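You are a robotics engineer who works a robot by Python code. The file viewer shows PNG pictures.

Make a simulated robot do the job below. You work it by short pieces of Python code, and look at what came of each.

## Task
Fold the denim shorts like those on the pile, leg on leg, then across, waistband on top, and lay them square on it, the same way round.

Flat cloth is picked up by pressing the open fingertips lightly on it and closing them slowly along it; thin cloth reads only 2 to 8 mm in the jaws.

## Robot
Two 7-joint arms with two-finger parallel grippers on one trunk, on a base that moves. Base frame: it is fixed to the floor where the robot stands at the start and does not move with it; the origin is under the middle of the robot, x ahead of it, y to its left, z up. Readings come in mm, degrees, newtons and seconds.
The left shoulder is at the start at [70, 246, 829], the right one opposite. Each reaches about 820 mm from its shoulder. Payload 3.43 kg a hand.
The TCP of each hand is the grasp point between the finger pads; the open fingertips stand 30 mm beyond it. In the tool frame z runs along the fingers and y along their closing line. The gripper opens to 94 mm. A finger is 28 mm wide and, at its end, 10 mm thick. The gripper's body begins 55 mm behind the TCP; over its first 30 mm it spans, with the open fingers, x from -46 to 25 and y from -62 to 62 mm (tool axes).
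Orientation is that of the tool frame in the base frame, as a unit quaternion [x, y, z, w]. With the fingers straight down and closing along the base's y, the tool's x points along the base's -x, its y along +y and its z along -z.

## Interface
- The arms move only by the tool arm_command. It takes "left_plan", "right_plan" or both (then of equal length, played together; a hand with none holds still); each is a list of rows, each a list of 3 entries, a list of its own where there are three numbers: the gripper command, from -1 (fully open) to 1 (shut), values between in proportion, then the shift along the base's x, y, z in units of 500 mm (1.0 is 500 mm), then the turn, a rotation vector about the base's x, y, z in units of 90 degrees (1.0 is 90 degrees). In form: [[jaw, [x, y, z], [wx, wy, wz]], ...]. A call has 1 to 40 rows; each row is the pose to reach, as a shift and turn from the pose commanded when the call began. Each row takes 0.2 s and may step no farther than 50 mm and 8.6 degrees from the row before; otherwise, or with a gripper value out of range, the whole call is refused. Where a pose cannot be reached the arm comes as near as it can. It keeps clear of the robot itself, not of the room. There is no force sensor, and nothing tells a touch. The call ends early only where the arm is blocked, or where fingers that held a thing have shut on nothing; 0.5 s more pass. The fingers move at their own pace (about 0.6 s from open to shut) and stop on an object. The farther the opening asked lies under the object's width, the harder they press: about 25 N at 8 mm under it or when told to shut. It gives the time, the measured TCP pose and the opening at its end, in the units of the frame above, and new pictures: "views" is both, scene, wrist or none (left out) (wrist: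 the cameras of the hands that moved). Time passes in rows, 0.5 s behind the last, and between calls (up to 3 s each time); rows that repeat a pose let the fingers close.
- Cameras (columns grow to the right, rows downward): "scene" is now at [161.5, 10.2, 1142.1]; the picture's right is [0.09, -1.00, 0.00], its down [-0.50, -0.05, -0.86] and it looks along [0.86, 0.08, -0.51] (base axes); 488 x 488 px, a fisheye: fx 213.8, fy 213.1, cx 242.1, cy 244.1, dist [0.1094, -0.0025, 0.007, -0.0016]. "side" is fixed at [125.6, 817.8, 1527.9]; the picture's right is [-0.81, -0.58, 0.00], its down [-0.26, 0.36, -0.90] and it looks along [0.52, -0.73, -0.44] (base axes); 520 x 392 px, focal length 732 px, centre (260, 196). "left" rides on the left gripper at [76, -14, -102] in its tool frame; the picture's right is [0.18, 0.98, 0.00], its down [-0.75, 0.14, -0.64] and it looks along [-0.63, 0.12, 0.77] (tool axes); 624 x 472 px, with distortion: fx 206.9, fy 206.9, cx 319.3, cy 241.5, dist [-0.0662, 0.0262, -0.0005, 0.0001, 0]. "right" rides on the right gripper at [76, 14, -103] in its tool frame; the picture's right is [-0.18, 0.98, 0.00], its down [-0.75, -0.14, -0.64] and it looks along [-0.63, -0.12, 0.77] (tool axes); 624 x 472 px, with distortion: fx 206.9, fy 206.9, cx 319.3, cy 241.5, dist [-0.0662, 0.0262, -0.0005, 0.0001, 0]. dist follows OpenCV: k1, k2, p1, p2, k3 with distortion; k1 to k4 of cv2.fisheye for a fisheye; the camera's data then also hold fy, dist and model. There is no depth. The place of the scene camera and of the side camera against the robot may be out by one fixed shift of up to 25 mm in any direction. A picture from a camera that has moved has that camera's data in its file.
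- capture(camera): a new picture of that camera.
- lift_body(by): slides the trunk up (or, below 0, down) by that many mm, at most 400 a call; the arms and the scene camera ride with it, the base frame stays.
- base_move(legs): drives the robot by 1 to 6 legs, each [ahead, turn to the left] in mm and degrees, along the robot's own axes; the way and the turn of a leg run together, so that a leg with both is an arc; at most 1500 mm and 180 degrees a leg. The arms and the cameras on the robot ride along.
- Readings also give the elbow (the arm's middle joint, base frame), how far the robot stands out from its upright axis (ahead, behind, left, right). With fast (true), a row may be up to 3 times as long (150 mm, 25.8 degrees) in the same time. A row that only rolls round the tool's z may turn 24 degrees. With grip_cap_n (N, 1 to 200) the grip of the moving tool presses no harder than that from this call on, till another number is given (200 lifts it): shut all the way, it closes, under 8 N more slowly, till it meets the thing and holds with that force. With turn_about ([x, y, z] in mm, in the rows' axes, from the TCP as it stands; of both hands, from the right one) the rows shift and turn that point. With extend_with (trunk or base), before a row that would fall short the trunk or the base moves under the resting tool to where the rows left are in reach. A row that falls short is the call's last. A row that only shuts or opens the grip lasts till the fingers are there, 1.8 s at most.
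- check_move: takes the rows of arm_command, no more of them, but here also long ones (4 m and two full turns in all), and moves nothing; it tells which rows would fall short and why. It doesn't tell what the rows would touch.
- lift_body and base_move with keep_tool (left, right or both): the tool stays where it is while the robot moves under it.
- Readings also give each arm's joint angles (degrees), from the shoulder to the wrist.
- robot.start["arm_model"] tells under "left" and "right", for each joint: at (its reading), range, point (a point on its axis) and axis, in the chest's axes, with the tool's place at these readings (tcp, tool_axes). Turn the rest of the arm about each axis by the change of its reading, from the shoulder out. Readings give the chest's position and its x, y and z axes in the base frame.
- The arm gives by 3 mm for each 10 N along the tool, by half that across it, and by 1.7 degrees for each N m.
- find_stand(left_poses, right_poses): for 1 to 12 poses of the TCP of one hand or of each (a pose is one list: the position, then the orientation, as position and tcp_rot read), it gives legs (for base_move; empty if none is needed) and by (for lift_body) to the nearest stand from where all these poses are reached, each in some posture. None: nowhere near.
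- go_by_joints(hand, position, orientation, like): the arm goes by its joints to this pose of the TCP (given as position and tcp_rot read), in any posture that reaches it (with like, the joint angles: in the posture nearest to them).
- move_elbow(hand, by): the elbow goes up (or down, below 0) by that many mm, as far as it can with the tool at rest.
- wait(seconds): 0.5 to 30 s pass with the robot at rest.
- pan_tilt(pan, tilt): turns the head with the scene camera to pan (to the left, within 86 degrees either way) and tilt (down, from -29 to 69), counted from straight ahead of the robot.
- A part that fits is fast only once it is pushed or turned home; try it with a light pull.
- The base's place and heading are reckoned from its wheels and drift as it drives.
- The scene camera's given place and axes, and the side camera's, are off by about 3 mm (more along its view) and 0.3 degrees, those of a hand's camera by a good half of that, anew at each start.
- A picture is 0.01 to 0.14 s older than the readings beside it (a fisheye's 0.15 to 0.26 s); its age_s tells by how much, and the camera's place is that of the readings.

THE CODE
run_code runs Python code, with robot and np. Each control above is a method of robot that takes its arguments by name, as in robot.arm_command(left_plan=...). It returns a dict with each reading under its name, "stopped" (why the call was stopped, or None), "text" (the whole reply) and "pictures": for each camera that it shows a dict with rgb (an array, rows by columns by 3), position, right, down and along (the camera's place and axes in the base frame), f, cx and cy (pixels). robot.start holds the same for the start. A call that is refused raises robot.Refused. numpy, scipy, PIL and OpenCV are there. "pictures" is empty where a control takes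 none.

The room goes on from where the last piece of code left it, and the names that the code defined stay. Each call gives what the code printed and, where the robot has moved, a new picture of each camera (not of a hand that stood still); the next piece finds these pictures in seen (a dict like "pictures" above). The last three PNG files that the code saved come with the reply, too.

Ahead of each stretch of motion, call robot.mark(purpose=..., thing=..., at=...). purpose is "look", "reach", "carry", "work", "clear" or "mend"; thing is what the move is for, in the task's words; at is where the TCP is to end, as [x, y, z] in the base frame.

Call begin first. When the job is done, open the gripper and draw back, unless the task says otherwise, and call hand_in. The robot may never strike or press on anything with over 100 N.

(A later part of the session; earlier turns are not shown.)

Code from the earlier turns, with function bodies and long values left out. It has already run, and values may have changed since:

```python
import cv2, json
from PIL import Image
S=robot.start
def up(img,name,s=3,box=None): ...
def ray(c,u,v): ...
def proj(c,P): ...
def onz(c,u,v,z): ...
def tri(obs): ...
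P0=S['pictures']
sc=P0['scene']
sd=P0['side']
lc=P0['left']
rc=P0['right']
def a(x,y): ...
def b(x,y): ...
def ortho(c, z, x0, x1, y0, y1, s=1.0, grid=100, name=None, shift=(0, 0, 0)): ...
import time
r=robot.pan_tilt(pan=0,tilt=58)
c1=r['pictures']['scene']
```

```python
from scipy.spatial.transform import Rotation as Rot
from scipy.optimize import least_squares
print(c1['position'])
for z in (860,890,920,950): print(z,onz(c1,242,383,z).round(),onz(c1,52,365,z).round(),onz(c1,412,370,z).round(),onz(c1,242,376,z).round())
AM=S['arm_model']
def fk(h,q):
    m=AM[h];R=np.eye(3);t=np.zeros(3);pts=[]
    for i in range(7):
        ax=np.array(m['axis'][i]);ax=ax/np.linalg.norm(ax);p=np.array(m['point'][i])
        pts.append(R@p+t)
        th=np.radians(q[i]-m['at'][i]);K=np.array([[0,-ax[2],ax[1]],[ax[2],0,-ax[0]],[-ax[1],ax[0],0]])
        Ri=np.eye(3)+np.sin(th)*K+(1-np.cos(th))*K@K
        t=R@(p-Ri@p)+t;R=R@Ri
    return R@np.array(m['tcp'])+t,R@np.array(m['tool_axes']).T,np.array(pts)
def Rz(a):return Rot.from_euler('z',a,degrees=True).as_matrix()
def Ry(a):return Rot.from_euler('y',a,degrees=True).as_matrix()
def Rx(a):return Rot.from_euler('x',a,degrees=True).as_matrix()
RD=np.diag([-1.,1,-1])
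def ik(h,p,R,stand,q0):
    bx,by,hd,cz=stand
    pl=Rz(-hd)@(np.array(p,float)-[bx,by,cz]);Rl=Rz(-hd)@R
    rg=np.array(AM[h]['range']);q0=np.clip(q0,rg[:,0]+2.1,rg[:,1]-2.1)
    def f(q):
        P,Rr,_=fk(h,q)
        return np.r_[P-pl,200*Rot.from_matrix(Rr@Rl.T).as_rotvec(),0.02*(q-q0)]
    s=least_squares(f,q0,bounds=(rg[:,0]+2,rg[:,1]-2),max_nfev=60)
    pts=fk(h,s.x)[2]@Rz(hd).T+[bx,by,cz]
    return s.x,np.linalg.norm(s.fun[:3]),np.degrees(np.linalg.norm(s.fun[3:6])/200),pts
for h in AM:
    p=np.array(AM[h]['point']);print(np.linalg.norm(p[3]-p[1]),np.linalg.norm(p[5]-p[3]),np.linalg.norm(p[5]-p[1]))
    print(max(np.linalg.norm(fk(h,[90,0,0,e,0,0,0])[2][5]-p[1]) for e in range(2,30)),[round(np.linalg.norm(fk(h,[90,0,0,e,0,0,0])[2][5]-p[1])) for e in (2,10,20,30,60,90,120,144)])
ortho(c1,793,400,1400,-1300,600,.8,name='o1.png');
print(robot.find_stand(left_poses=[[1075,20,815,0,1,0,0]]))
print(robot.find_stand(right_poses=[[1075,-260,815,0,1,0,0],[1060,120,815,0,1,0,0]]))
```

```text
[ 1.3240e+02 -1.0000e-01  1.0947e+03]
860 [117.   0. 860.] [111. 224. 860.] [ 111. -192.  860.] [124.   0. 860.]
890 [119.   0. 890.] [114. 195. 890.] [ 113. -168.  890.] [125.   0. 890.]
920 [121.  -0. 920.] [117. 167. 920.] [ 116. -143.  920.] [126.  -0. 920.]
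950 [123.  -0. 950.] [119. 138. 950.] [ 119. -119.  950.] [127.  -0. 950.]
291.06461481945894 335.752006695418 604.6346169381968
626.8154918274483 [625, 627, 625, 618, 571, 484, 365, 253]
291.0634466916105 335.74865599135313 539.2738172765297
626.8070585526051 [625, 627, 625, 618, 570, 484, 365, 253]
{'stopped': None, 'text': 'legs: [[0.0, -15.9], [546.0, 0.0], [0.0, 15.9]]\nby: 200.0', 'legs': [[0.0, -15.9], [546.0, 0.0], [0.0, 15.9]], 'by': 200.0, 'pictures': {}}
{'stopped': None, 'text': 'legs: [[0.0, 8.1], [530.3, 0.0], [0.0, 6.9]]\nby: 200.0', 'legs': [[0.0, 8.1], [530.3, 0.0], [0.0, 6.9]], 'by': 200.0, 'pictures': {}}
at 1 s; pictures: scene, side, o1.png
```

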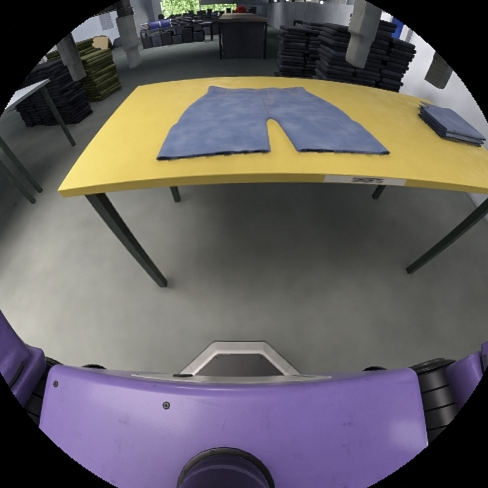

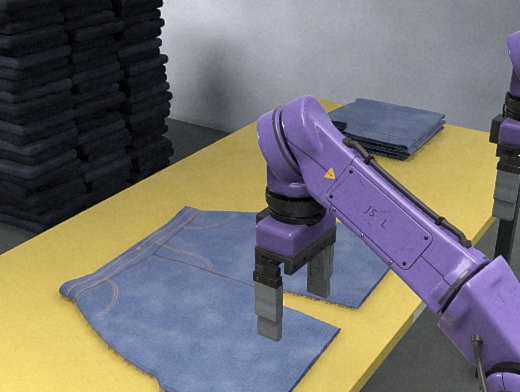

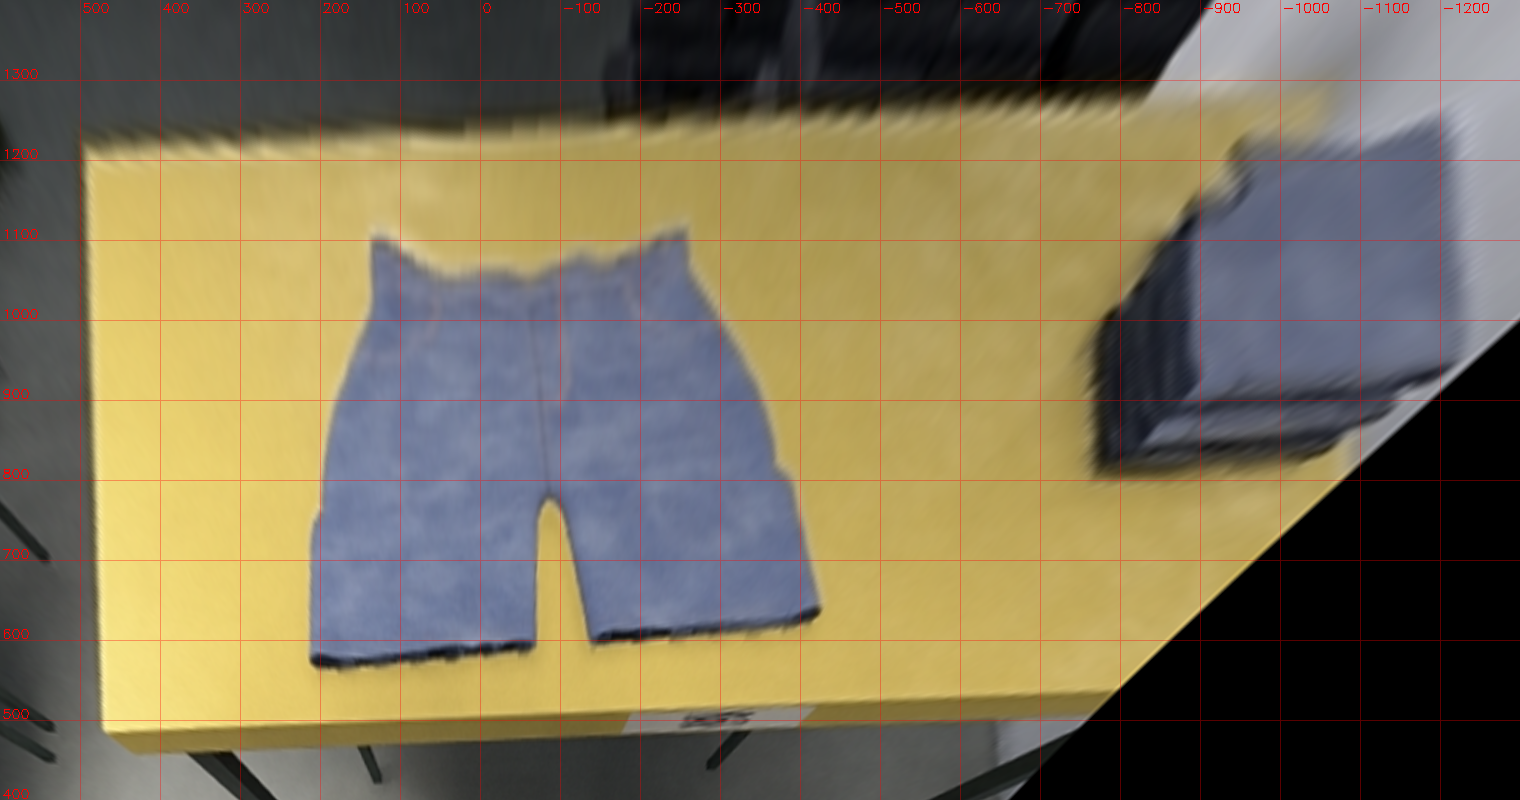

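```python
TZ=783.
Hc=np.array([612,-117.]);ang=5.6
av=np.array([np.cos(np.radians(ang)),np.sin(np.radians(ang))]);bv=np.array([-av[1],av[0]])
def halfw(a):return np.interp(a,[0,160,190,280,360,430,480],[318,305,290,275,240,196,192])
def segd(p1,q1,p2,q2,n=7):
    t=np.linspace(0,1,n)[:,None]
    A=p1[...,None,:]+t*(q1-p1)[...,None,:]
    d=(q2-p2);L=(d*d).sum(-1)[...,None]
    s=np.clip(((A-p2[...,None,:])*d[...,None,:]).sum(-1)/L,0,1)
    return np.linalg.norm(A-(p2[...,None,:]+s[...,None]*d[...,None,:]),axis=-1).min(-1)
def boxd(P,lo,hi):return np.linalg.norm(np.maximum(0,np.maximum(lo-P,P-hi)),axis=-1)
phis=np.radians(np.arange(0,360,15))
def armset(h,p,zt,cz):
    sg=1 if h=='left' else -1
    s=np.array([70,246*sg,0.]);w=p-190*zt;d=w-s;L=np.linalg.norm(d);n=d/L
    m=620-L;Lc=min(max(L,255),624)
    x=(291**2-336**2+Lc**2)/(2*Lc);r=np.sqrt(max(291**2-x*x,0))
    u=np.cross(n,[0,0,1.]);u/=np.linalg.norm(u);v=np.cross(u,n)
    E=s+x*n+r*(np.cos(phis)[:,None]*u+np.sin(phis)[:,None]*v)
    ua=(E-s)/291
    mj=(np.degrees(np.arcsin(ua[:,1]*sg))+21)*5
    fa=(w-E);fa/=np.linalg.norm(fa,axis=1)[:,None]
    mw=(114-np.degrees(np.arccos(fa@zt)))*5
    pts=np.concatenate([E[:,None]+np.linspace(0,1,5)[None,:,None]*(w-E)[:,None]],1)
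    mc=boxd(pts,np.array([-130,-180,-150]),np.array([130,180,70])).min(1)-50
    hp=w+np.linspace(0,190,4)[:,None]*zt
    mh=min(boxd(hp,np.array([-130,-180,-150]),np.array([130,180,70])).min(),boxd(hp,np.array([-100,-100,-900]),np.array([100,100,0])).min())-70
    mt=E[:,2]+cz-TZ-100
    return s,E,w,np.minimum.reduce([mj,mw,mc,mt,np.full(len(E),min(m*2,mh,L-260))])
def margin(pl,zl,pr,zr,st):
    bx,by,hd,cz=st;Q=Rz(-hd)
    pl=Q@(pl-[bx,by,cz]);pr=Q@(pr-[bx,by,cz]);zl=Q@zl;zr=Q@zr
    sl,El,wl,ml=armset('left',pl,zl,cz);sr,Er,wr,mr=armset('right',pr,zr,cz)
    il=np.argsort(-ml)[:10];ir=np.argsort(-mr)[:10]
    El=El[il][:,None]+0*Er[ir][None];Er=Er[ir][None]+0*El
    B=lambda x:x+0*El
    SL=[(B(sl),El,48),(El,B(wl),45),(B(wl),B(pl-40*zl),62)];SR=[(B(sr),Er,48),(Er,B(wr),45),(B(wr),B(pr-40*zr),62)]
    M=np.minimum(ml[il][:,None],mr[ir][None])
    for p1,q1,r1 in SL:
        for p2,q2,r2 in SR: M=np.minimum(M,segd(p1,q1,p2,q2)-r1-r2)
    return M.max()
def foldpose(a_,th,pitch,roll,drag=0):
    w=halfw(a_)-10
    p=np.r_[Hc+a_*av+(-w*np.cos(th)-drag*th/np.pi)*bv,TZ+30+0.75*w*np.sin(th)]
    z=Rz(ang)@Rx(roll*th/np.pi)@Ry(-pitch)@np.array([0,0,-1.])
    return p,z
def score(x,a1,a2,mode,drag):
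    bx,by,hd,cz,p1,p2,r1,r2=x
    m=[]
    for th in np.radians([0,50,100,145,180]):
        H=foldpose(a1,th,p1,r1,drag);W=foldpose(a2,th,p2,r2,drag)
        m.append(margin(*(W+H if mode=='Lw' else H+W),(bx,by,hd,cz)))
    cs=np.array([[100,100,0],[100,-100,0]])@Rz(hd).T+[bx,by,0]
    m.append(((510-0.04*cs[:,1]-cs[:,0]).min()-25)*2)
    return min(m)
from scipy.optimize import differential_evolution
t0=time.time()
for a1,a2,mode,drag in [(90,390,'Lw',0),(90,390,'Rw',0)]:
    s=differential_evolution(lambda x:-score(x,a1,a2,mode,drag),[(280,400),(-400,250),(-50,50),(1000,1255),(-30,30),(0,35),(-30,20),(-30,20)],maxiter=22,popsize=7,seed=1,polish=False)
    print(a1,a2,mode,drag,round(-s.fun),s.x.round(),time.time()-t0)
```

```text
90 390 Lw 0 -37 [ 359.   87.  -46. 1151.   21.   33.   13.   -9.] 7.080484628677368
90 390 Rw 0 -56 [ 391. -277.   21. 1014.   20.   34.   10.   19.] 14.097930908203125
at 1 s; pictures: none, as the robot has not moved
```

```python
t0=time.time()
for a1,a2,mode,drag in [(90,390,'Lw',0),(110,360,'Lw',0),(90,390,'Lw',100),(90,390,'Lw',180),(90,390,'Rw',100),(50,420,'Lw',180)]:
    s=differential_evolution(lambda x:-score(x,a1,a2,mode,drag),[(280,400),(-400,250),(-60,50),(1000,1255),(-30,30),(0,35),(-30,20),(-30,20)],maxiter=40,popsize=7,seed=2,polish=False)
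    print(a1,a2,mode,drag,round(-s.fun),s.x.round(),time.time()-t0)
```

```text
90 390 Lw 0 -25 [ 351.  134.  -58. 1174.   25.   31.   19.  -29.] 12.69025707244873
110 360 Lw 0 -24 [ 3.550e+02  1.370e+02 -5.800e+01  1.166e+03  3.000e+01  3.500e+01
  2.000e+01 -1.000e+00] 25.186829566955566
90 390 Lw 100 16 [ 332.  111.  -53. 1008.   28.   35.   20.   18.] 37.715256214141846
90 390 Lw 180 45 [ 3.200e+02 -1.100e+01 -3.700e+01  1.047e+03  2.900e+01  3.500e+01
  1.900e+01 -1.000e+00] 50.4756555557251
90 390 Rw 100 -5 [ 367. -356.   29. 1082.   29.   34.   19.   20.] 63.07453179359436
50 420 Lw 180 47 [ 321.   80.  -56. 1037.   26.   28.   19.    6.] 75.65103030204773
at 1 s; pictures: none, as the robot has not moved
```

```python
def arc(st,d,t,f=1.):
    bx,by,hd,cz=st;d*=f;t*=f
    if abs(t)<1e-6:ch=d
    else:ch=d*np.sin(np.radians(t)/2)/(np.radians(t)/2)
    a_=np.radians(hd+t/2)
    return (bx+ch*np.cos(a_),by+ch*np.sin(a_),hd+t,cz)
def tabm(st):
    cs=np.array([[110,110,0],[110,-110,0],[-110,110,0],[-110,-110,0]])@Rz(st[2]).T+[st[0],st[1],0]
    return (510-0.04*cs[:,1]-cs[:,0]).min()
def score2(x,a1,a2,mode,verbose=False):
    bx,by,hd,cz,p1,p2,r1,r2,d,t,tm=x
    A=(bx,by,hd,cz);B=arc(A,d,t);m=[]
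    for th,st in [(0,A),(tm/2,A),(tm,A),(tm,B),((tm+180)/2,B),(180,B)]:
        th=np.radians(th)
        H=foldpose(a1,th,p1,r1);W=foldpose(a2,th,p2,r2)
        m.append(margin(*(W+H if mode=='Lw' else H+W),st))
    for f in (0,.5,1):m.append((tabm(arc(A,d,t,f))-20)*2)
    if verbose:print(np.round(m),np.round(A),np.round(B))
    return min(m)-0.3*(abs(p1)+abs(p2))-0.3*(max(r1,0)+max(r2,0))
t0=time.time()
for a1,a2,mode in [(60,410,'Lw'),(60,410,'Rw')]:
    bd=[(150,400),(-200,300),(-95,0)] if mode=='Lw' else [(150,400),(-800,-200),(10,100)]
    s=differential_evolution(lambda x:-score2(x,a1,a2,mode),bd+[(1000,1255),(-10,30),(0,30),(-30,20),(-30,20),(-450,0) if mode=='Lw' else (0,500),(-40,40),(60,120)],maxiter=70,popsize=7,seed=2,polish=False)
    print(a1,a2,mode,round(-s.fun),s.x.round().tolist(),time.time()-t0);score2(s.x,a1,a2,mode,True)
```

```text
60 410 Lw 31 [311.0, 84.0, -60.0, 1077.0, 29.0, 28.0, 20.0, -27.0, -59.0, 33.0, 99.0] 31.65072989463806
[ 56. 117.  57.  74.  90.  55.  54.  75. 134.] [ 311.   84.  -60. 1077.] [ 268.  124.  -27. 1077.]
60 410 Rw -7 [318.0, -414.0, 31.0, 1145.0, 24.0, 26.0, 3.0, 18.0, 46.0, 36.0, 75.0] 64.06640815734863
[ 28.  76.  15.  20. 124.  49.  78.  30.  23.] [ 318. -414.   31. 1145.] [ 347. -380.   67. 1145.]
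at 1 s; pictures: none, as the robot has not moved
```

```python
def half(st,ths,a1,a2,mode,p1,p2,r1=0,r2=0):
    m=[]
    for th in np.radians(ths):
        H=foldpose(a1,th,p1,r1);W=foldpose(a2,th,p2,r2)
        m.append(margin(*(W+H if mode=='Lw' else H+W),st))
    return min(m)
t0=time.time()
for nm,ths in [('start',[0,45]),('mid',[90]),('end',[135,180])]:
  print(nm)
  for hd in (-90,-75,-60,-45,-30,-15):
    row=[]
    for by in range(-250,400,60):
        best=(-999,0)
        bxm=300+tabm((300,by,hd,0))-25
        for bx in (bxm,bxm-50,bxm-100):
            best=max(best,(half((bx,by,hd,1080),ths,60,410,'Lw',15,20),round(bx)))
        row.append('%4d@%3d'%best if best[0]>0 else '    .   ')
    print('%4d'%hd,' '.join(row))
print('    ',' '.join('%8d'%b for b in range(-250,400,60)),time.time()-t0)
```

```text
start
 -90     .        .        .        .        .        .        .        .        .        .        .   
 -75     .        .        .        .        .        .        .        .        .        .        .   
 -60     .        .      32@342   59@339   79@337   78@334   17@332     .        .        .        .   
 -45   29@339   75@337  116@335  151@332   70@330     .        .        .        .        .        .   
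 -30  100@343  123@341  106@338   29@336     .        .        .        .        .        .        .   
 -15   55@357   46@355     .        .        .        .        .        .        .        .        .   
mid
 -90     .        .        .        .        .        .        .        .        .        .        .   
 -75     .        .        .        .        .        .        .        .       1@344     .        .   
 -60     .        .        .        .        .      27@334   55@332   77@330   92@327   74@325     .   
 -45     .        .        .      16@332   61@330  102@327  140@325  119@323   32@320     .        .   
 -30     .        .      34@338   85@336  117@334  130@331   77@329     .        .        .        .   
 -15     .      48@355   97@302   91@350   81@348   44@345     .        .        .        .        .   
end
 -90     .        .        .        .        .        .        .        .        .        .        .   
 -75     .        .        .        .        .        .        .        .        .        .        .   
 -60     .        .        .        .        .        .        .        .        .        .      37@322
 -45     .        .        .        .        .        .        .        .      17@320   66@318   78@315
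 -30     .        .        .        .        .        .        .      23@326   55@324   39@322     .   
 -15     .        .        .        .        .        .      37@293   40@340   10@338     .        .   
         -250     -190     -130      -70      -10       50      110      170      230      290      350 1.0444583892822266
at 1 s; pictures: none, as the robot has not moved
```

```python
def score3(x,a1,a2,verbose=False):
    bx,by,hd,cz,p1,p2,r1,r2,d,t,tm,dp1=x
    A=(bx,by,hd,cz);B=arc(A,d,t);m=[]
    for th,st in [(0,A),(tm/2,A),(tm,A),(tm,arc(A,d,t,.5)),(tm,B),((tm+180)/2,B),(180,B)]:
        th=np.radians(th)
        H=foldpose(a1,th,p1+dp1*th/np.pi,r1);W=foldpose(a2,th,p2,r2)
        m.append(margin(*(W+H),st))
    for f in (0,.5,1):m.append((tabm(arc(A,d,t,f))-20)*3)
    if verbose:print(np.round(m),np.round(A),np.round(B))
    return min(m)-0.2*(abs(p1)+abs(p2)+abs(dp1))-0.5*(max(r1,0)+max(r2,0))
t0=time.time()
for a1,a2 in [(45,440),(70,420)]:
    bd=[(280,360),(-80,160),(-85,-40)]
    s=differential_evolution(lambda x:-score3(x,a1,a2),bd+[(1000,1200),(0,30),(0,30),(-30,15),(-30,0),(-300,0),(-20,50),(70,125),(-10,12)],maxiter=90,popsize=6,seed=3,polish=False,tol=1e-4)
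    print(a1,a2,round(-s.fun),s.x.round().tolist(),time.time()-t0);score3(s.x,a1,a2,True)
```

```text
45 440 34 [322.0, 114.0, -64.0, 1031.0, 28.0, 29.0, 13.0, -29.0, -103.0, 27.0, 108.0, 2.0] 48.027326822280884
[ 53. 109.  55. 126.  57.  88.  52.  54. 106. 213.] [ 322.  114.  -64. 1031.] [ 257.  192.  -36. 1031.]
70 420 32 [318.0, 54.0, -52.0, 1056.0, 29.0, 29.0, 12.0, -26.0, -16.0, 42.0, 103.0, -4.0] 95.36731791496277
[ 60. 159.  51. 122.  53.  66.  52.  50.  71. 158.] [ 318.   54.  -52. 1056.] [ 304.   63.  -10. 1056.]
at 1 s; pictures: none, as the robot has not moved
```

```python
last=r
def cur(h,rd=None):
    rd=rd or last
    return np.array(rd[h+'_position'],float),Rot.from_quat(rd[h+'_tcp_rot']).as_matrix()
CMD={h:cur(h) for h in ('left','right')}
def rows(h,seq):
    p0,R0=CMD[h]
    return [[float(j),((np.array(p)-p0)/500).tolist(),(np.degrees(Rot.from_matrix(R@R0.T).as_rotvec())/90).tolist()] for j,p,R in seq]
def stand_now():
    x,y,hd=last['robot x, y, heading'];return (x,y,hd,last['chest position'][2])
def tonow(p,R,st):
    n=stand_now();Q=Rz(n[2]-st[2])
    return Q@(np.array(p)-[st[0],st[1],st[3]])+[n[0],n[1],n[3]],Q@R
def foldP(a_,th,pitch,roll):
    p,_=foldpose(a_,th,pitch,roll)
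    return p,Rz(ang)@Rx(roll*th/np.pi)@Ry(-pitch)@RD
def testfold(x,a1,a2):
    bx,by,hd,cz,p1,p2,r1,r2,d,t,tm,dp1=x
    A=(bx,by,hd,cz);B=arc(A,d,t);L=[];Rr=[]
    seq=[(0,A,120),(0,A,0)]+[(th,A,0) for th in np.linspace(0,tm,5)[1:]]+[(tm,arc(A,d,t,f),0) for f in (.25,.5,.75,1)]+[(th,B,0) for th in np.linspace(tm,180,5)[1:]]+[(180,B,80)]
    for th,st,dz in seq:
        th=np.radians(th)
        p,R=foldP(a1,th,p1+dp1*th/np.pi,r1);Rr.append((0,)+tonow(p+[0,0,dz],R,st))
        p,R=foldP(a2,th,p2,r2);L.append((0,)+tonow(p+[0,0,dz],R,st))
    try:print(robot.check_move(left_plan=rows('left',L),right_plan=rows('right',Rr))['text'])
    except robot.Refused as e:print('REF',e)
testfold([322.0, 114.0, -64.0, 1031.0, 28.0, 29.0, 13.0, -29.0, -103.0, 27.0, 108.0, 2.0],45,440)
testfold([318.0, 54.0, -52.0, 1056.0, 29.0, 29.0, 12.0, -26.0, -16.0, 42.0, 103.0, -4.0],70,420)
```

```text
every row is in reach
every row is in reach
at 1 s; pictures: scene, side
```

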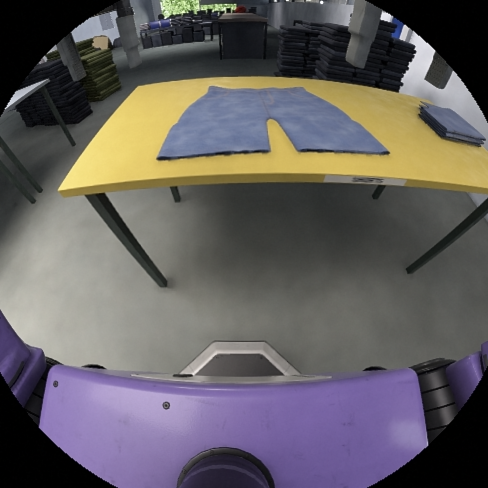

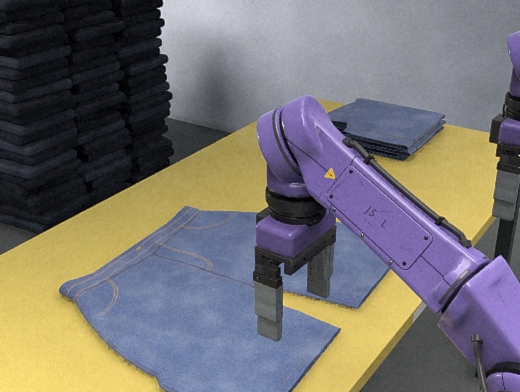

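```python
for x,a1,a2 in [([318,54,-52,1056,25,27,5,-20,0,35,100,0],50,430),
 ([318,70,-55,1056,25,27,0,-20,-40,33,100,0],50,430),
 ([322,100,-62,1040,22,27,0,-20,-120,27,105,0],45,440),
 ([330,90,-48,1100,30,33,15,-10,0,0,100,0],60,410),
 ([330,110,-55,1150,30,33,15,-10,0,0,100,0],60,410),
 ([330,70,-40,1060,32,35,15,-10,0,0,100,0],60,410),
 ]:
    print(x,a1,a2,round(score3(x,a1,a2,True)));testfold(x,a1,a2);print()
```

```text
[ 48. 173.  68. 108.  71.  18.  -9.  49.  47.  89.] [ 318   54  -52 1056] [ 318.   54.  -17. 1056.]
[318, 54, -52, 1056, 25, 27, 5, -20, 0, 35, 100, 0] 50 430 -22
right hand would fall short: row 13, 14, 15 (row 13: the arm would meet the robot's body; short by 16.0 mm and 0.0 degrees; the last pose is in reach with the trunk moved by 100.0 mm; with extend_with the robot looks for a place from which the rows are in reach)

[ 50. 154.  59. 126.  46.  46.  -6.  51.  81. 160.] [ 318   70  -55 1056] [ 287.   95.  -22. 1056.]
[318, 70, -55, 1056, 25, 27, 0, -20, -40, 33, 100, 0] 50 430 -16
every row is in reach

[ 56. 101.  33. 102. -14.  66.  10.  51. 124. 255.] [ 322  100  -62 1040] [ 243.  189.  -35. 1040.]
[322, 100, -62, 1040, 22, 27, 0, -20, -120, 27, 105, 0] 45 440 -24
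every row is in reach

[-18. 138. 101. 101. 101. -38. -53.   4.   4.   4.] [ 330   90  -48 1100] [ 330.   90.  -48. 1100.]
[330, 90, -48, 1100, 30, 33, 15, -10, 0, 0, 100, 0] 60 410 -73
right hand would fall short: row 12, 13, 14, 15 (row 12: the arm would meet the robot's body; short by 67.0 mm and 1.0 degrees; no clear posture reaches the last pose from here; it does with the base -100.0 mm ahead and 0.0 to the left; with extend_with the robot looks for a place from which the rows are in reach)

[-15. 160. 105. 105. 105. -43. -37.  10.  10.  10.] [ 330  110  -55 1150] [ 330.  110.  -55. 1150.]
[330, 110, -55, 1150, 30, 33, 15, -10, 0, 0, 100, 0] 60 410 -63
right hand would fall short: row 12, 13, 14, 15 (row 12: the arm would meet the robot's body; short by 67.0 mm and 1.0 degrees; no clear posture reaches the last pose from here; it does with the base -100.0 mm ahead and 0.0 to the left; it does with the tool turned by [16.0, 21.0, 14.0] degrees about the base axes; with extend_with the robot looks for a place from which the rows are in reach)

[-38. 103. 100. 100. 100. -35. -58.   5.   5.   5.] [ 330   70  -40 1060] [ 330.   70.  -40. 1060.]
[330, 70, -40, 1060, 32, 35, 15, -10, 0, 0, 100, 0] 60 410 -79
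left hand would fall short: row 1, 2 (row 1: the arm is stretched; short by 8.0 mm and 1.0 degrees; another posture of the arm reaches the last pose; with extend_with the robot looks for a place from which the rows are in reach)
right hand would fall short: row 12, 13, 14, 15 (row 12: the arm would meet the robot's body; short by 65.0 mm and 1.0 degrees; no clear posture reaches the last pose from here; it does with the base -100.0 mm ahead and 0.0 to the left; with extend_with the robot looks for a place from which the rows are in reach)
at 1 s; pictures: scene, side
```

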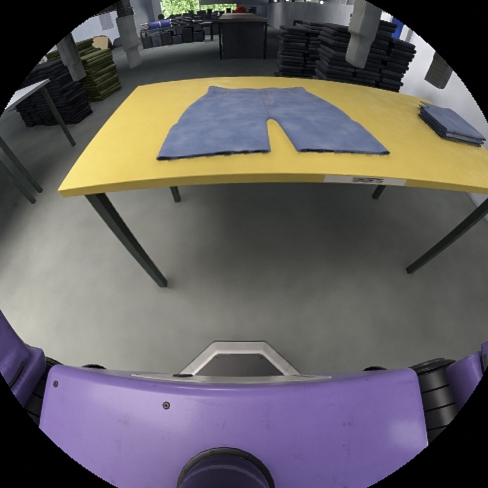

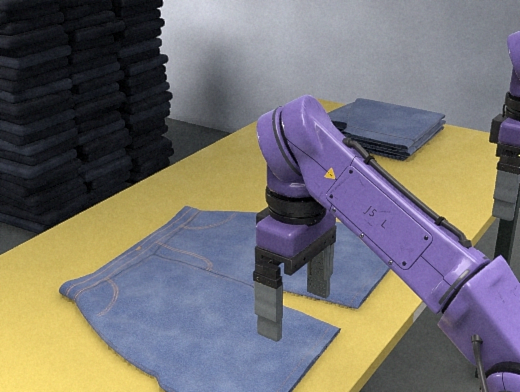

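```python
robot.mark(purpose="reach",thing="denim shorts",at=[833,278,1274])
r=robot.lift_body(by=227);print(r['stopped'],r['chest position'])
r=robot.base_move(legs=[[165,27],[165,-27]]);last=r
print(r['text'])
c2=r['pictures']['scene'];s2=robot.capture(camera='side')['pictures']['side']
up(s2['rgb'],'side.png',2.5);up(c2['rgb'],'s.png',2.5)
ortho(c2,793,400,1400,-1300,600,.8,name='o1.png');
```

```text
None [0.5, 0.1, 1056.1]
t: 8.5
left_position: [828.8, 283.5, 1273.8]
left_tcp_rot: [-0.002, 1.0, 0.0, 0.001]
left_finger_gap: 93.9
left_joint angles: [154.1, 1.4, 14.5, 41.4, 53.3, -149.6, 70.7]
left_elbow: [537.0, 325.0, 1304.0]
right_position: [700.2, -98.8, 1299.8]
right_tcp_rot: [-0.003, 1.0, 0.001, 0.001]
right_finger_gap: 93.9
right_joint angles: [169.7, 22.6, 46.9, 72.2, 39.5, -153.6, 100.3]
right_elbow: [456.0, -259.0, 1324.0]
trunk travel left (down, up): [-636.0, 204.0]
robot x, y, heading: [313.1, 76.4, 0.4]
stands out: [570.0, 270.0, 310.0, 420.0]
chest position: [314.9, 78.1, 1056.1]
chest axes: [[1.0, 0.0045, 0.0003], [-0.0045, 1.0, -0.0004], [-0.0003, 0.0004, 1.0]]
head pan, tilt: [-0.1, 57.9]
at 9 s; pictures: scene, right, left, side, side.png, s.png, o1.png
```

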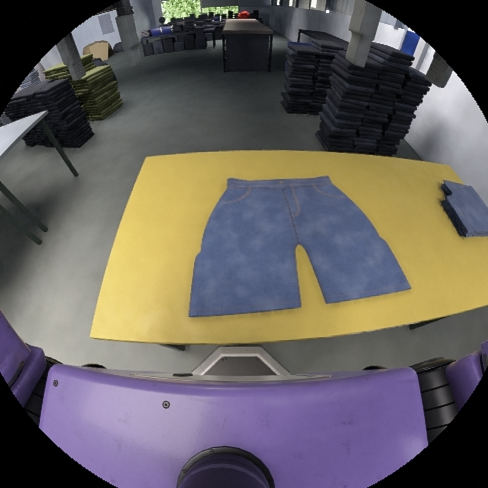

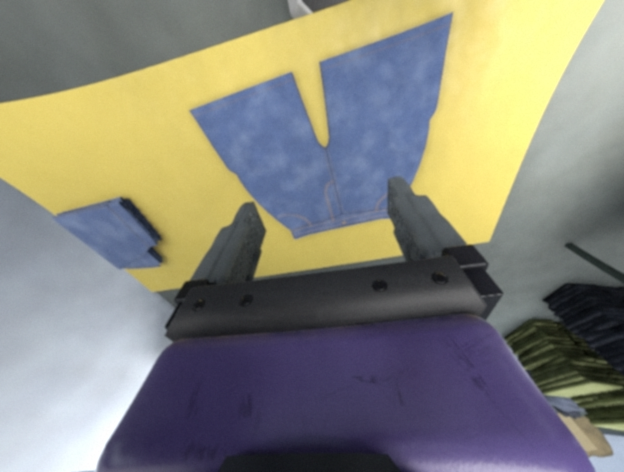

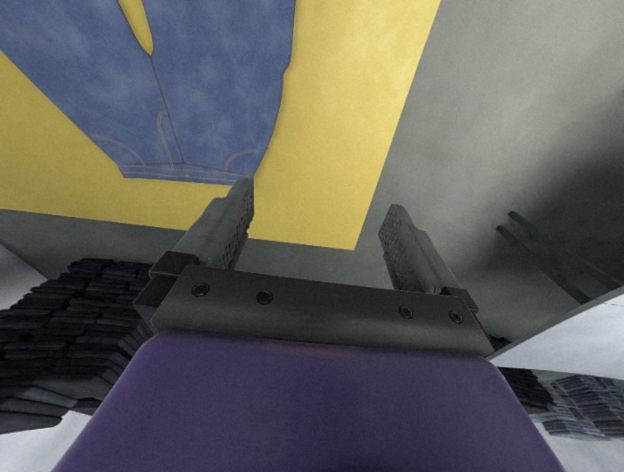

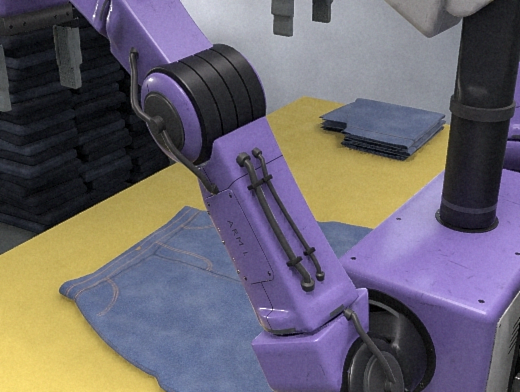

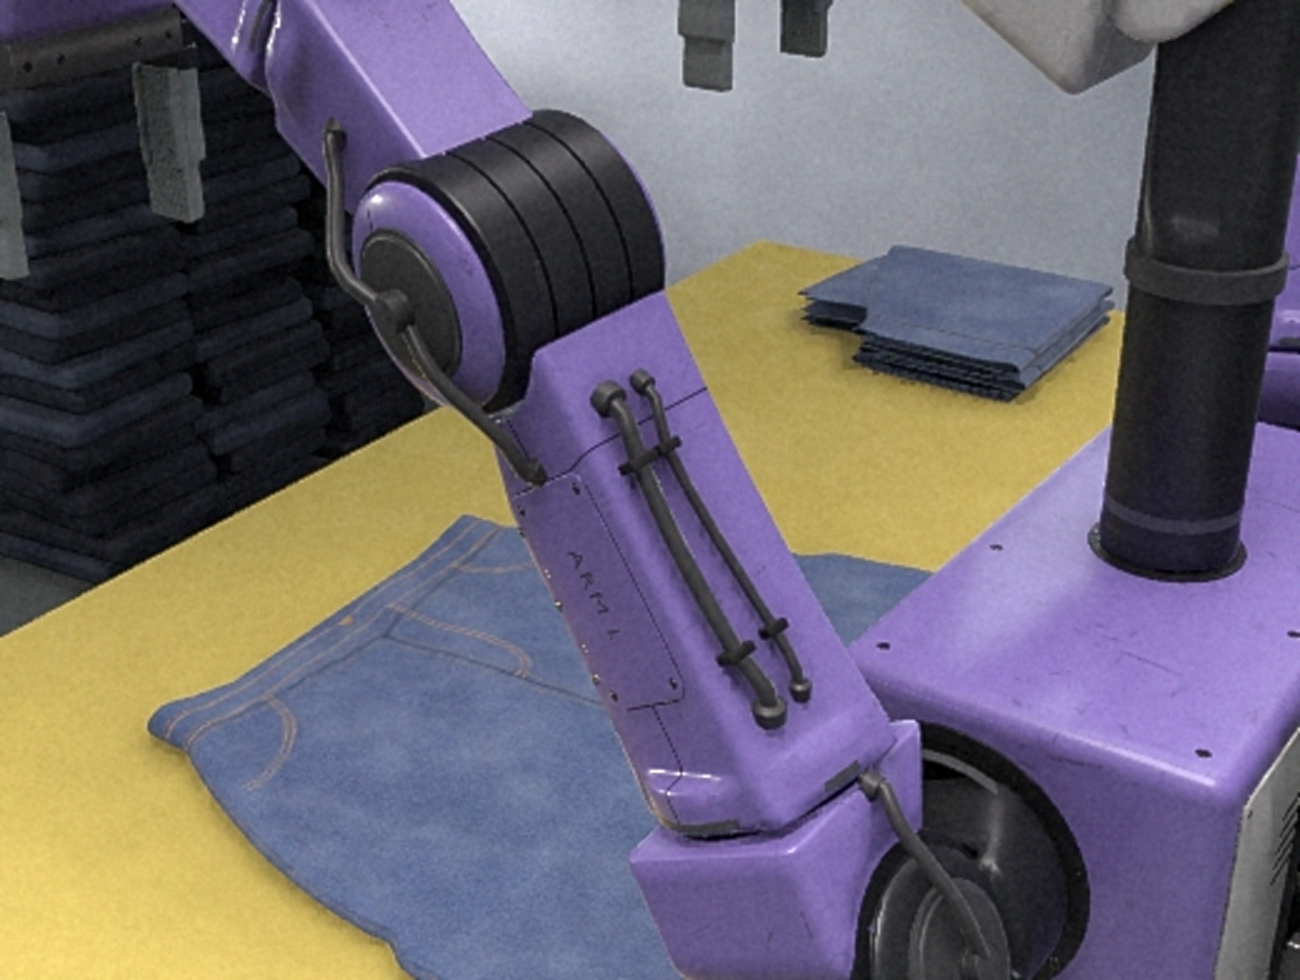

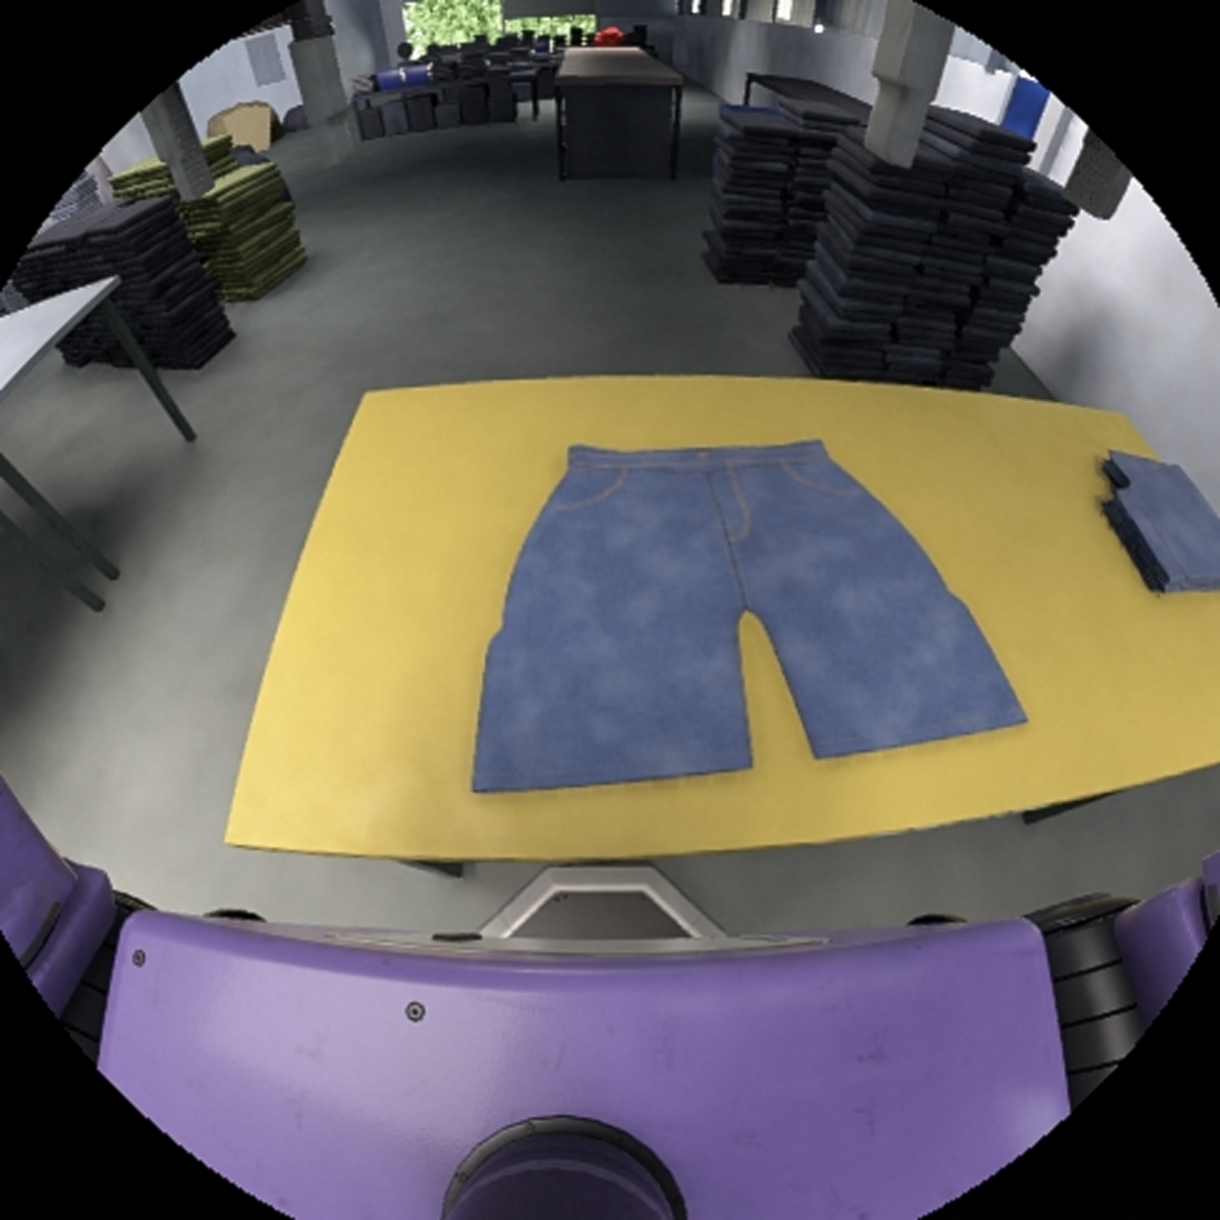

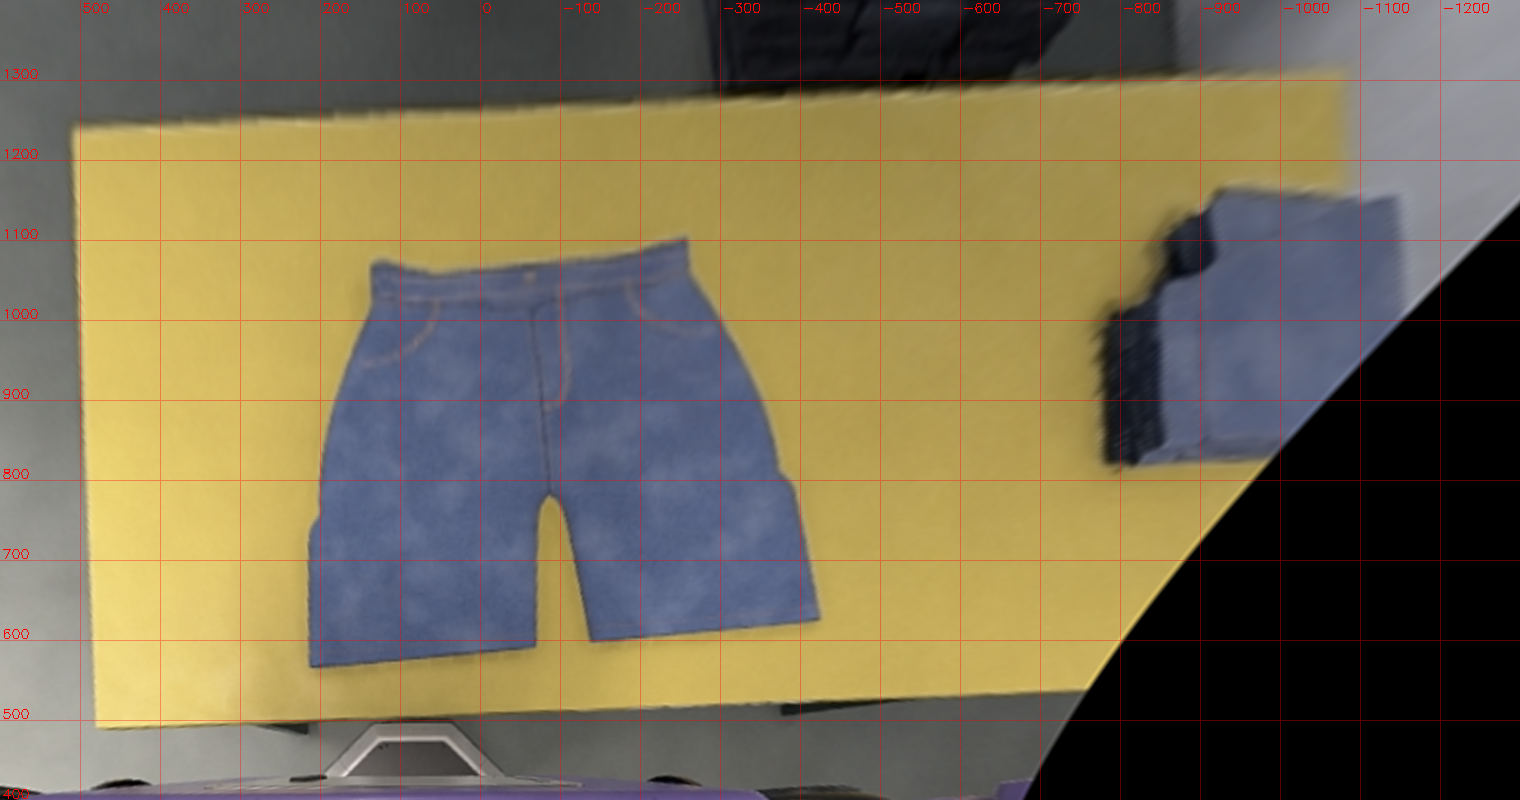

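```python
PW=dict(seen)
CMD={h:cur(h) for h in ('left','right')}
def frame(z,y):
    z=np.array(z,float);z/=np.linalg.norm(z);y=np.array(y,float);y-=z*(y@z);y/=np.linalg.norm(y);return np.stack([np.cross(y,z),y,z],1)
def loc(p):
    n=stand_now();return Rz(n[2])@np.array(p,float)+[n[0],n[1],n[3]]
# from the right side, fingers pointing to +y
for x in (90,0):
  for z in (-160,-200,-240,-290):
    R=frame([0,1,-0.2],[1,0,0]); 
    out=[]
    for R in (frame([0,1,-0.2],[-1,0,0]),frame([0,1,-0.2],[1,0,0])):
        seq=[(1,loc([400,-350,0]),RD),(1,loc([300,-330,z]),R),(1,loc([x,-300,z]),R),(1,loc([x,-200,z]),R),(1,loc([x,-100,z]),R),(1,loc([x,0,z]),R)]
        out.append(robot.check_move(right_plan=rows('right',seq))['text'][:130])
    print(x,z,out)
```

```text
90 -160 ['right hand would fall short: row 4, 5, 6 (row 4: joint 2, 4 at its end (1 is at the shoulder); short by 79.0 mm and 0.0 degrees; t', 'right hand would fall short: row 4, 5, 6 (row 4: joint 2, 4 at its end (1 is at the shoulder); short by 79.0 mm and 0.0 degrees; t']
90 -200 ['right hand would fall short: row 4, 5, 6 (row 4: joint 2, 4 at its end (1 is at the shoulder); short by 51.0 mm and 0.0 degrees; t', 'right hand would fall short: row 4, 5, 6 (row 4: joint 2, 4 at its end (1 is at the shoulder); short by 51.0 mm and 0.0 degrees; t']
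90 -240 ['right hand would fall short: row 4, 5, 6 (row 4: joint 4 at its end (1 is at the shoulder); short by 8.0 mm and 0.0 degrees; the l', 'right hand would fall short: row 4, 5, 6 (row 4: joint 4 at its end (1 is at the shoulder); short by 8.0 mm and 0.0 degrees; the l']
90 -290 ['every row is in reach', "right hand would fall short: row 6 (row 6: the arm would meet the robot's body; short by 82.0 mm and 0.0 degrees; the last pose is"]
0 -160 ['right hand would fall short: row 4, 5, 6 (row 4: joint 2, 4 at its end (1 is at the shoulder); short by 68.0 mm and 0.0 degrees; n', 'right hand would fall short: row 4, 5, 6 (row 4: joint 2, 4 at its end (1 is at the shoulder); short by 68.0 mm and 0.0 degrees; n']
0 -200 ['right hand would fall short: row 4, 5, 6 (row 4: joint 4 at its end (1 is at the shoulder); short by 38.0 mm and 0.0 degrees; no c', 'right hand would fall short: row 4, 5, 6 (row 4: joint 2, 4 at its end (1 is at the shoulder); short by 38.0 mm and 0.0 degrees; n']
0 -240 ['right hand would fall short: row 5, 6 (row 5: joint 4 at its end (1 is at the shoulder); short by 90.0 mm and 0.0 degrees; no clea', 'right hand would fall short: row 5, 6 (row 5: joint 4 at its end (1 is at the shoulder); short by 90.0 mm and 0.0 degrees; no clea']
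0 -290 ["right hand would fall short: row 5, 6 (row 5: the arm would meet the robot's body; short by 49.0 mm and 0.0 degrees; no clear post", "right hand would fall short: row 5, 6 (row 5: the arm would meet the robot's body; short by 49.0 mm and 0.0 degrees; no clear post"]
at 9 s; pictures: scene, side
```

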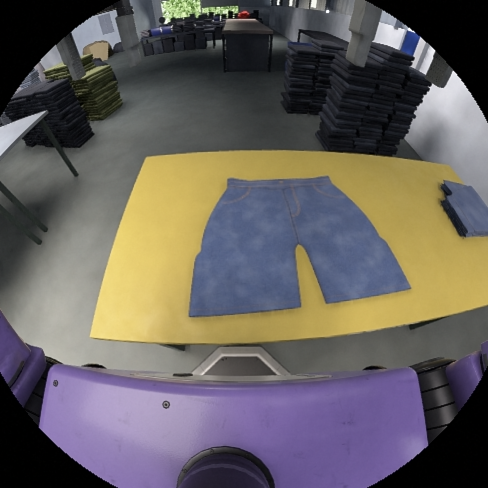

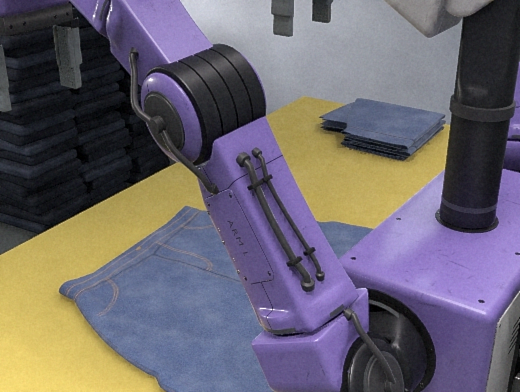

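```python
import re
def short(t):
    m=re.search(r'row (\d+): ([^;]*); short by ([\d.]+)',t);return (m.group(1),m.group(2)[:28],m.group(3)) if m else 'ok'
for y in (0,-60,-130):
  for z in (-120,-160,-200,-240,-280,-320):
    out=[]
    for R in (frame([-1,0.6,-0.35],[0,1,0]),frame([-1,0.6,-0.35],[0,-1,0])):
        seq=[(1,loc([400,-250,0]),RD),(1,loc([300,-200,z]),R),(1,loc([200,y,z]),R),(1,loc([-50,y,z]),R)]
        out.append(short(robot.check_move(right_plan=rows('right',seq))['text']))
    print(y,z,out)
for x in (0,-40,40,60):
    R=frame([0,1,-0.2],[-1,0,0]);z=-310
    seq=[(1,loc([400,-350,0]),RD),(1,loc([300,-330,z]),R),(1,loc([x,-300,z]),R),(1,loc([x,0,z]),R)]
    print(x,short(robot.check_move(right_plan=rows('right',seq))['text']))
```

```text
0 -120 [('4', 'the arm would meet the robot', '241.0'), ('4', 'the arm would meet the robot', '242.0')]
0 -160 [('4', 'the arm would meet the robot', '242.0'), ('4', 'the arm would meet the robot', '242.0')]
0 -200 [('4', 'the arm would meet the robot', '171.0'), ('4', 'the arm would meet the robot', '171.0')]
0 -240 [('4', 'the arm would meet the robot', '134.0'), ('4', 'the arm would meet the robot', '121.0')]
0 -280 [('4', 'the arm would meet the robot', '134.0'), ('4', 'the arm would meet the robot', '52.0')]
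0 -320 [('4', 'the arm would meet the robot', '53.0'), ('4', 'the arm would meet the robot', '53.0')]
-60 -120 [('4', 'the arm would meet the robot', '241.0'), ('4', 'the arm would meet the robot', '241.0')]
-60 -160 [('4', 'the arm would meet the robot', '241.0'), ('4', 'the arm would meet the robot', '241.0')]
-60 -200 [('4', 'the arm would meet the robot', '171.0'), ('4', 'the arm would meet the robot', '171.0')]
-60 -240 [('4', 'the arm would meet the robot', '134.0'), ('4', 'the arm would meet the robot', '121.0')]
-60 -280 [('4', 'the arm would meet the robot', '134.0'), ('4', 'the arm would meet the robot', '52.0')]
-60 -320 [('4', 'the arm would meet the robot', '52.0'), ('4', 'the arm would meet the robot', '52.0')]
-130 -120 [('4', 'the arm would meet the robot', '241.0'), ('4', 'the arm would meet the robot', '241.0')]
-130 -160 [('4', 'the arm would meet the robot', '241.0'), ('4', 'the arm would meet the robot', '241.0')]
-130 -200 [('4', 'joint 4 at its end (1 is at ', '172.0'), ('4', 'joint 4 at its end (1 is at ', '172.0')]
-130 -240 [('4', 'joint 4 at its end (1 is at ', '136.0'), ('4', 'joint 4 at its end (1 is at ', '136.0')]
-130 -280 [('4', 'the arm would meet the robot', '130.0'), ('4', 'joint 4 at its end (1 is at ', '74.0')]
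-130 -320 [('4', 'the arm would meet the robot', '4.0'), ('4', 'the arm would meet the robot', '4.0')]
0 ('4', 'the arm would meet the robot', '149.0')
-40 ('4', 'the arm would meet the robot', '150.0')
40 ok
60 ok
at 9 s; pictures: scene, side
```

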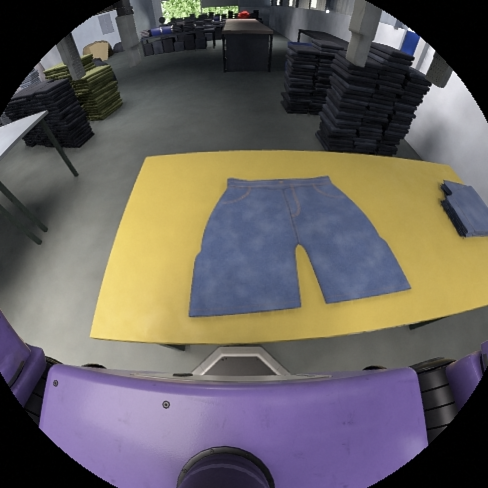

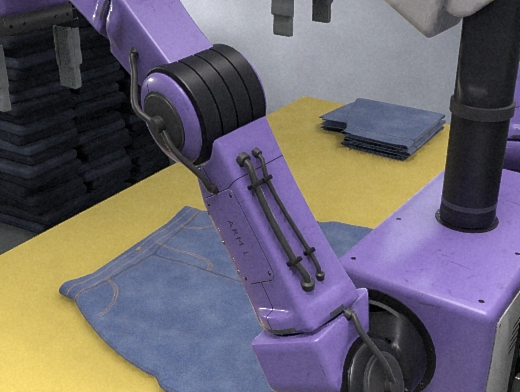

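```python
CH=(np.array([-30,-175,-120]),np.array([125,175,65]));CO=(np.array([-170,-95,-900]),np.array([-15,95,0]))
def armset(h,p,zt,cz):
    sg=1 if h=='left' else -1
    s=np.array([70,246*sg,0.]);w=p-190*zt;d=w-s;L=np.linalg.norm(d);n=d/L
    m=620-L;Lc=min(max(L,255),624)
    x=(291**2-336**2+Lc**2)/(2*Lc);r=np.sqrt(max(291**2-x*x,0))
    u=np.cross(n,[0,0,1.]);u/=np.linalg.norm(u);v=np.cross(u,n)
    E=s+x*n+r*(np.cos(phis)[:,None]*u+np.sin(phis)[:,None]*v)
    ua=(E-s)/291
    mj=(np.degrees(np.arcsin(np.clip(ua[:,1]*sg,-1,1)))+21)*5
    fa=(w-E);fa/=np.linalg.norm(fa,axis=1)[:,None]
    mw=(114-np.degrees(np.arccos(fa@zt)))*5
    pts=E[:,None]+np.linspace(0,1,5)[None,:,None]*(w-E)[:,None]
    mc=boxd(pts,*CH).min(1)-50
    hp=w+np.linspace(0,190,4)[:,None]*zt
    mh=min(boxd(hp,*CH).min(),boxd(hp,*CO).min(),np.linalg.norm(hp-s*[1,-1,1],axis=1).min()-70)-70
    mt=E[:,2]+cz-TZ-100
    return s,E,w,np.minimum.reduce([mj,mw,mc,mt,np.full(len(E),min(m*2,mh,L-260))])
def tabm(st):
    cs=np.array([[-10,100,0],[-10,-100,0],[-180,100,0],[-180,-100,0]])@Rz(st[2]).T+[st[0],st[1],0]
    return (510-0.04*cs[:,1]-cs[:,0]).min()
t0=time.time()
for mode in ('Lw','Rw'):
    s=differential_evolution(lambda x:-min(score(x,55,425,mode,0) if False else min(margin(*((lambda H,W:W+H if mode=='Lw' else H+W)(foldpose(55,th,x[4],x[6]),foldpose(425,th,x[5],x[7]))),tuple(x[:4])) for th in np.radians([0,50,100,145,180])),2*(tabm(x[:4])-25)),[(280,490),(-500,350),(-90,70),(1000,1255),(-30,30),(0,30),(-30,15),(-30,15)],maxiter=70,popsize=7,seed=2,polish=False)
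    print(mode,round(-s.fun),s.x.round().tolist(),time.time()-t0)
ortho(PW['right'],786,400,1400,-1200,600,.9,name='o1.png');ortho(PW['left'],786,400,1400,-1200,600,.9,name='o2.png');
```

```text
Lw -25 [398.0, 71.0, -76.0, 1048.0, 21.0, 16.0, -30.0, -4.0] 20.80588459968567
Rw -4 [420.0, -411.0, 63.0, 1173.0, 23.0, 28.0, -24.0, 13.0] 41.1689567565918
at 9 s; pictures: o1.png, o2.png
```

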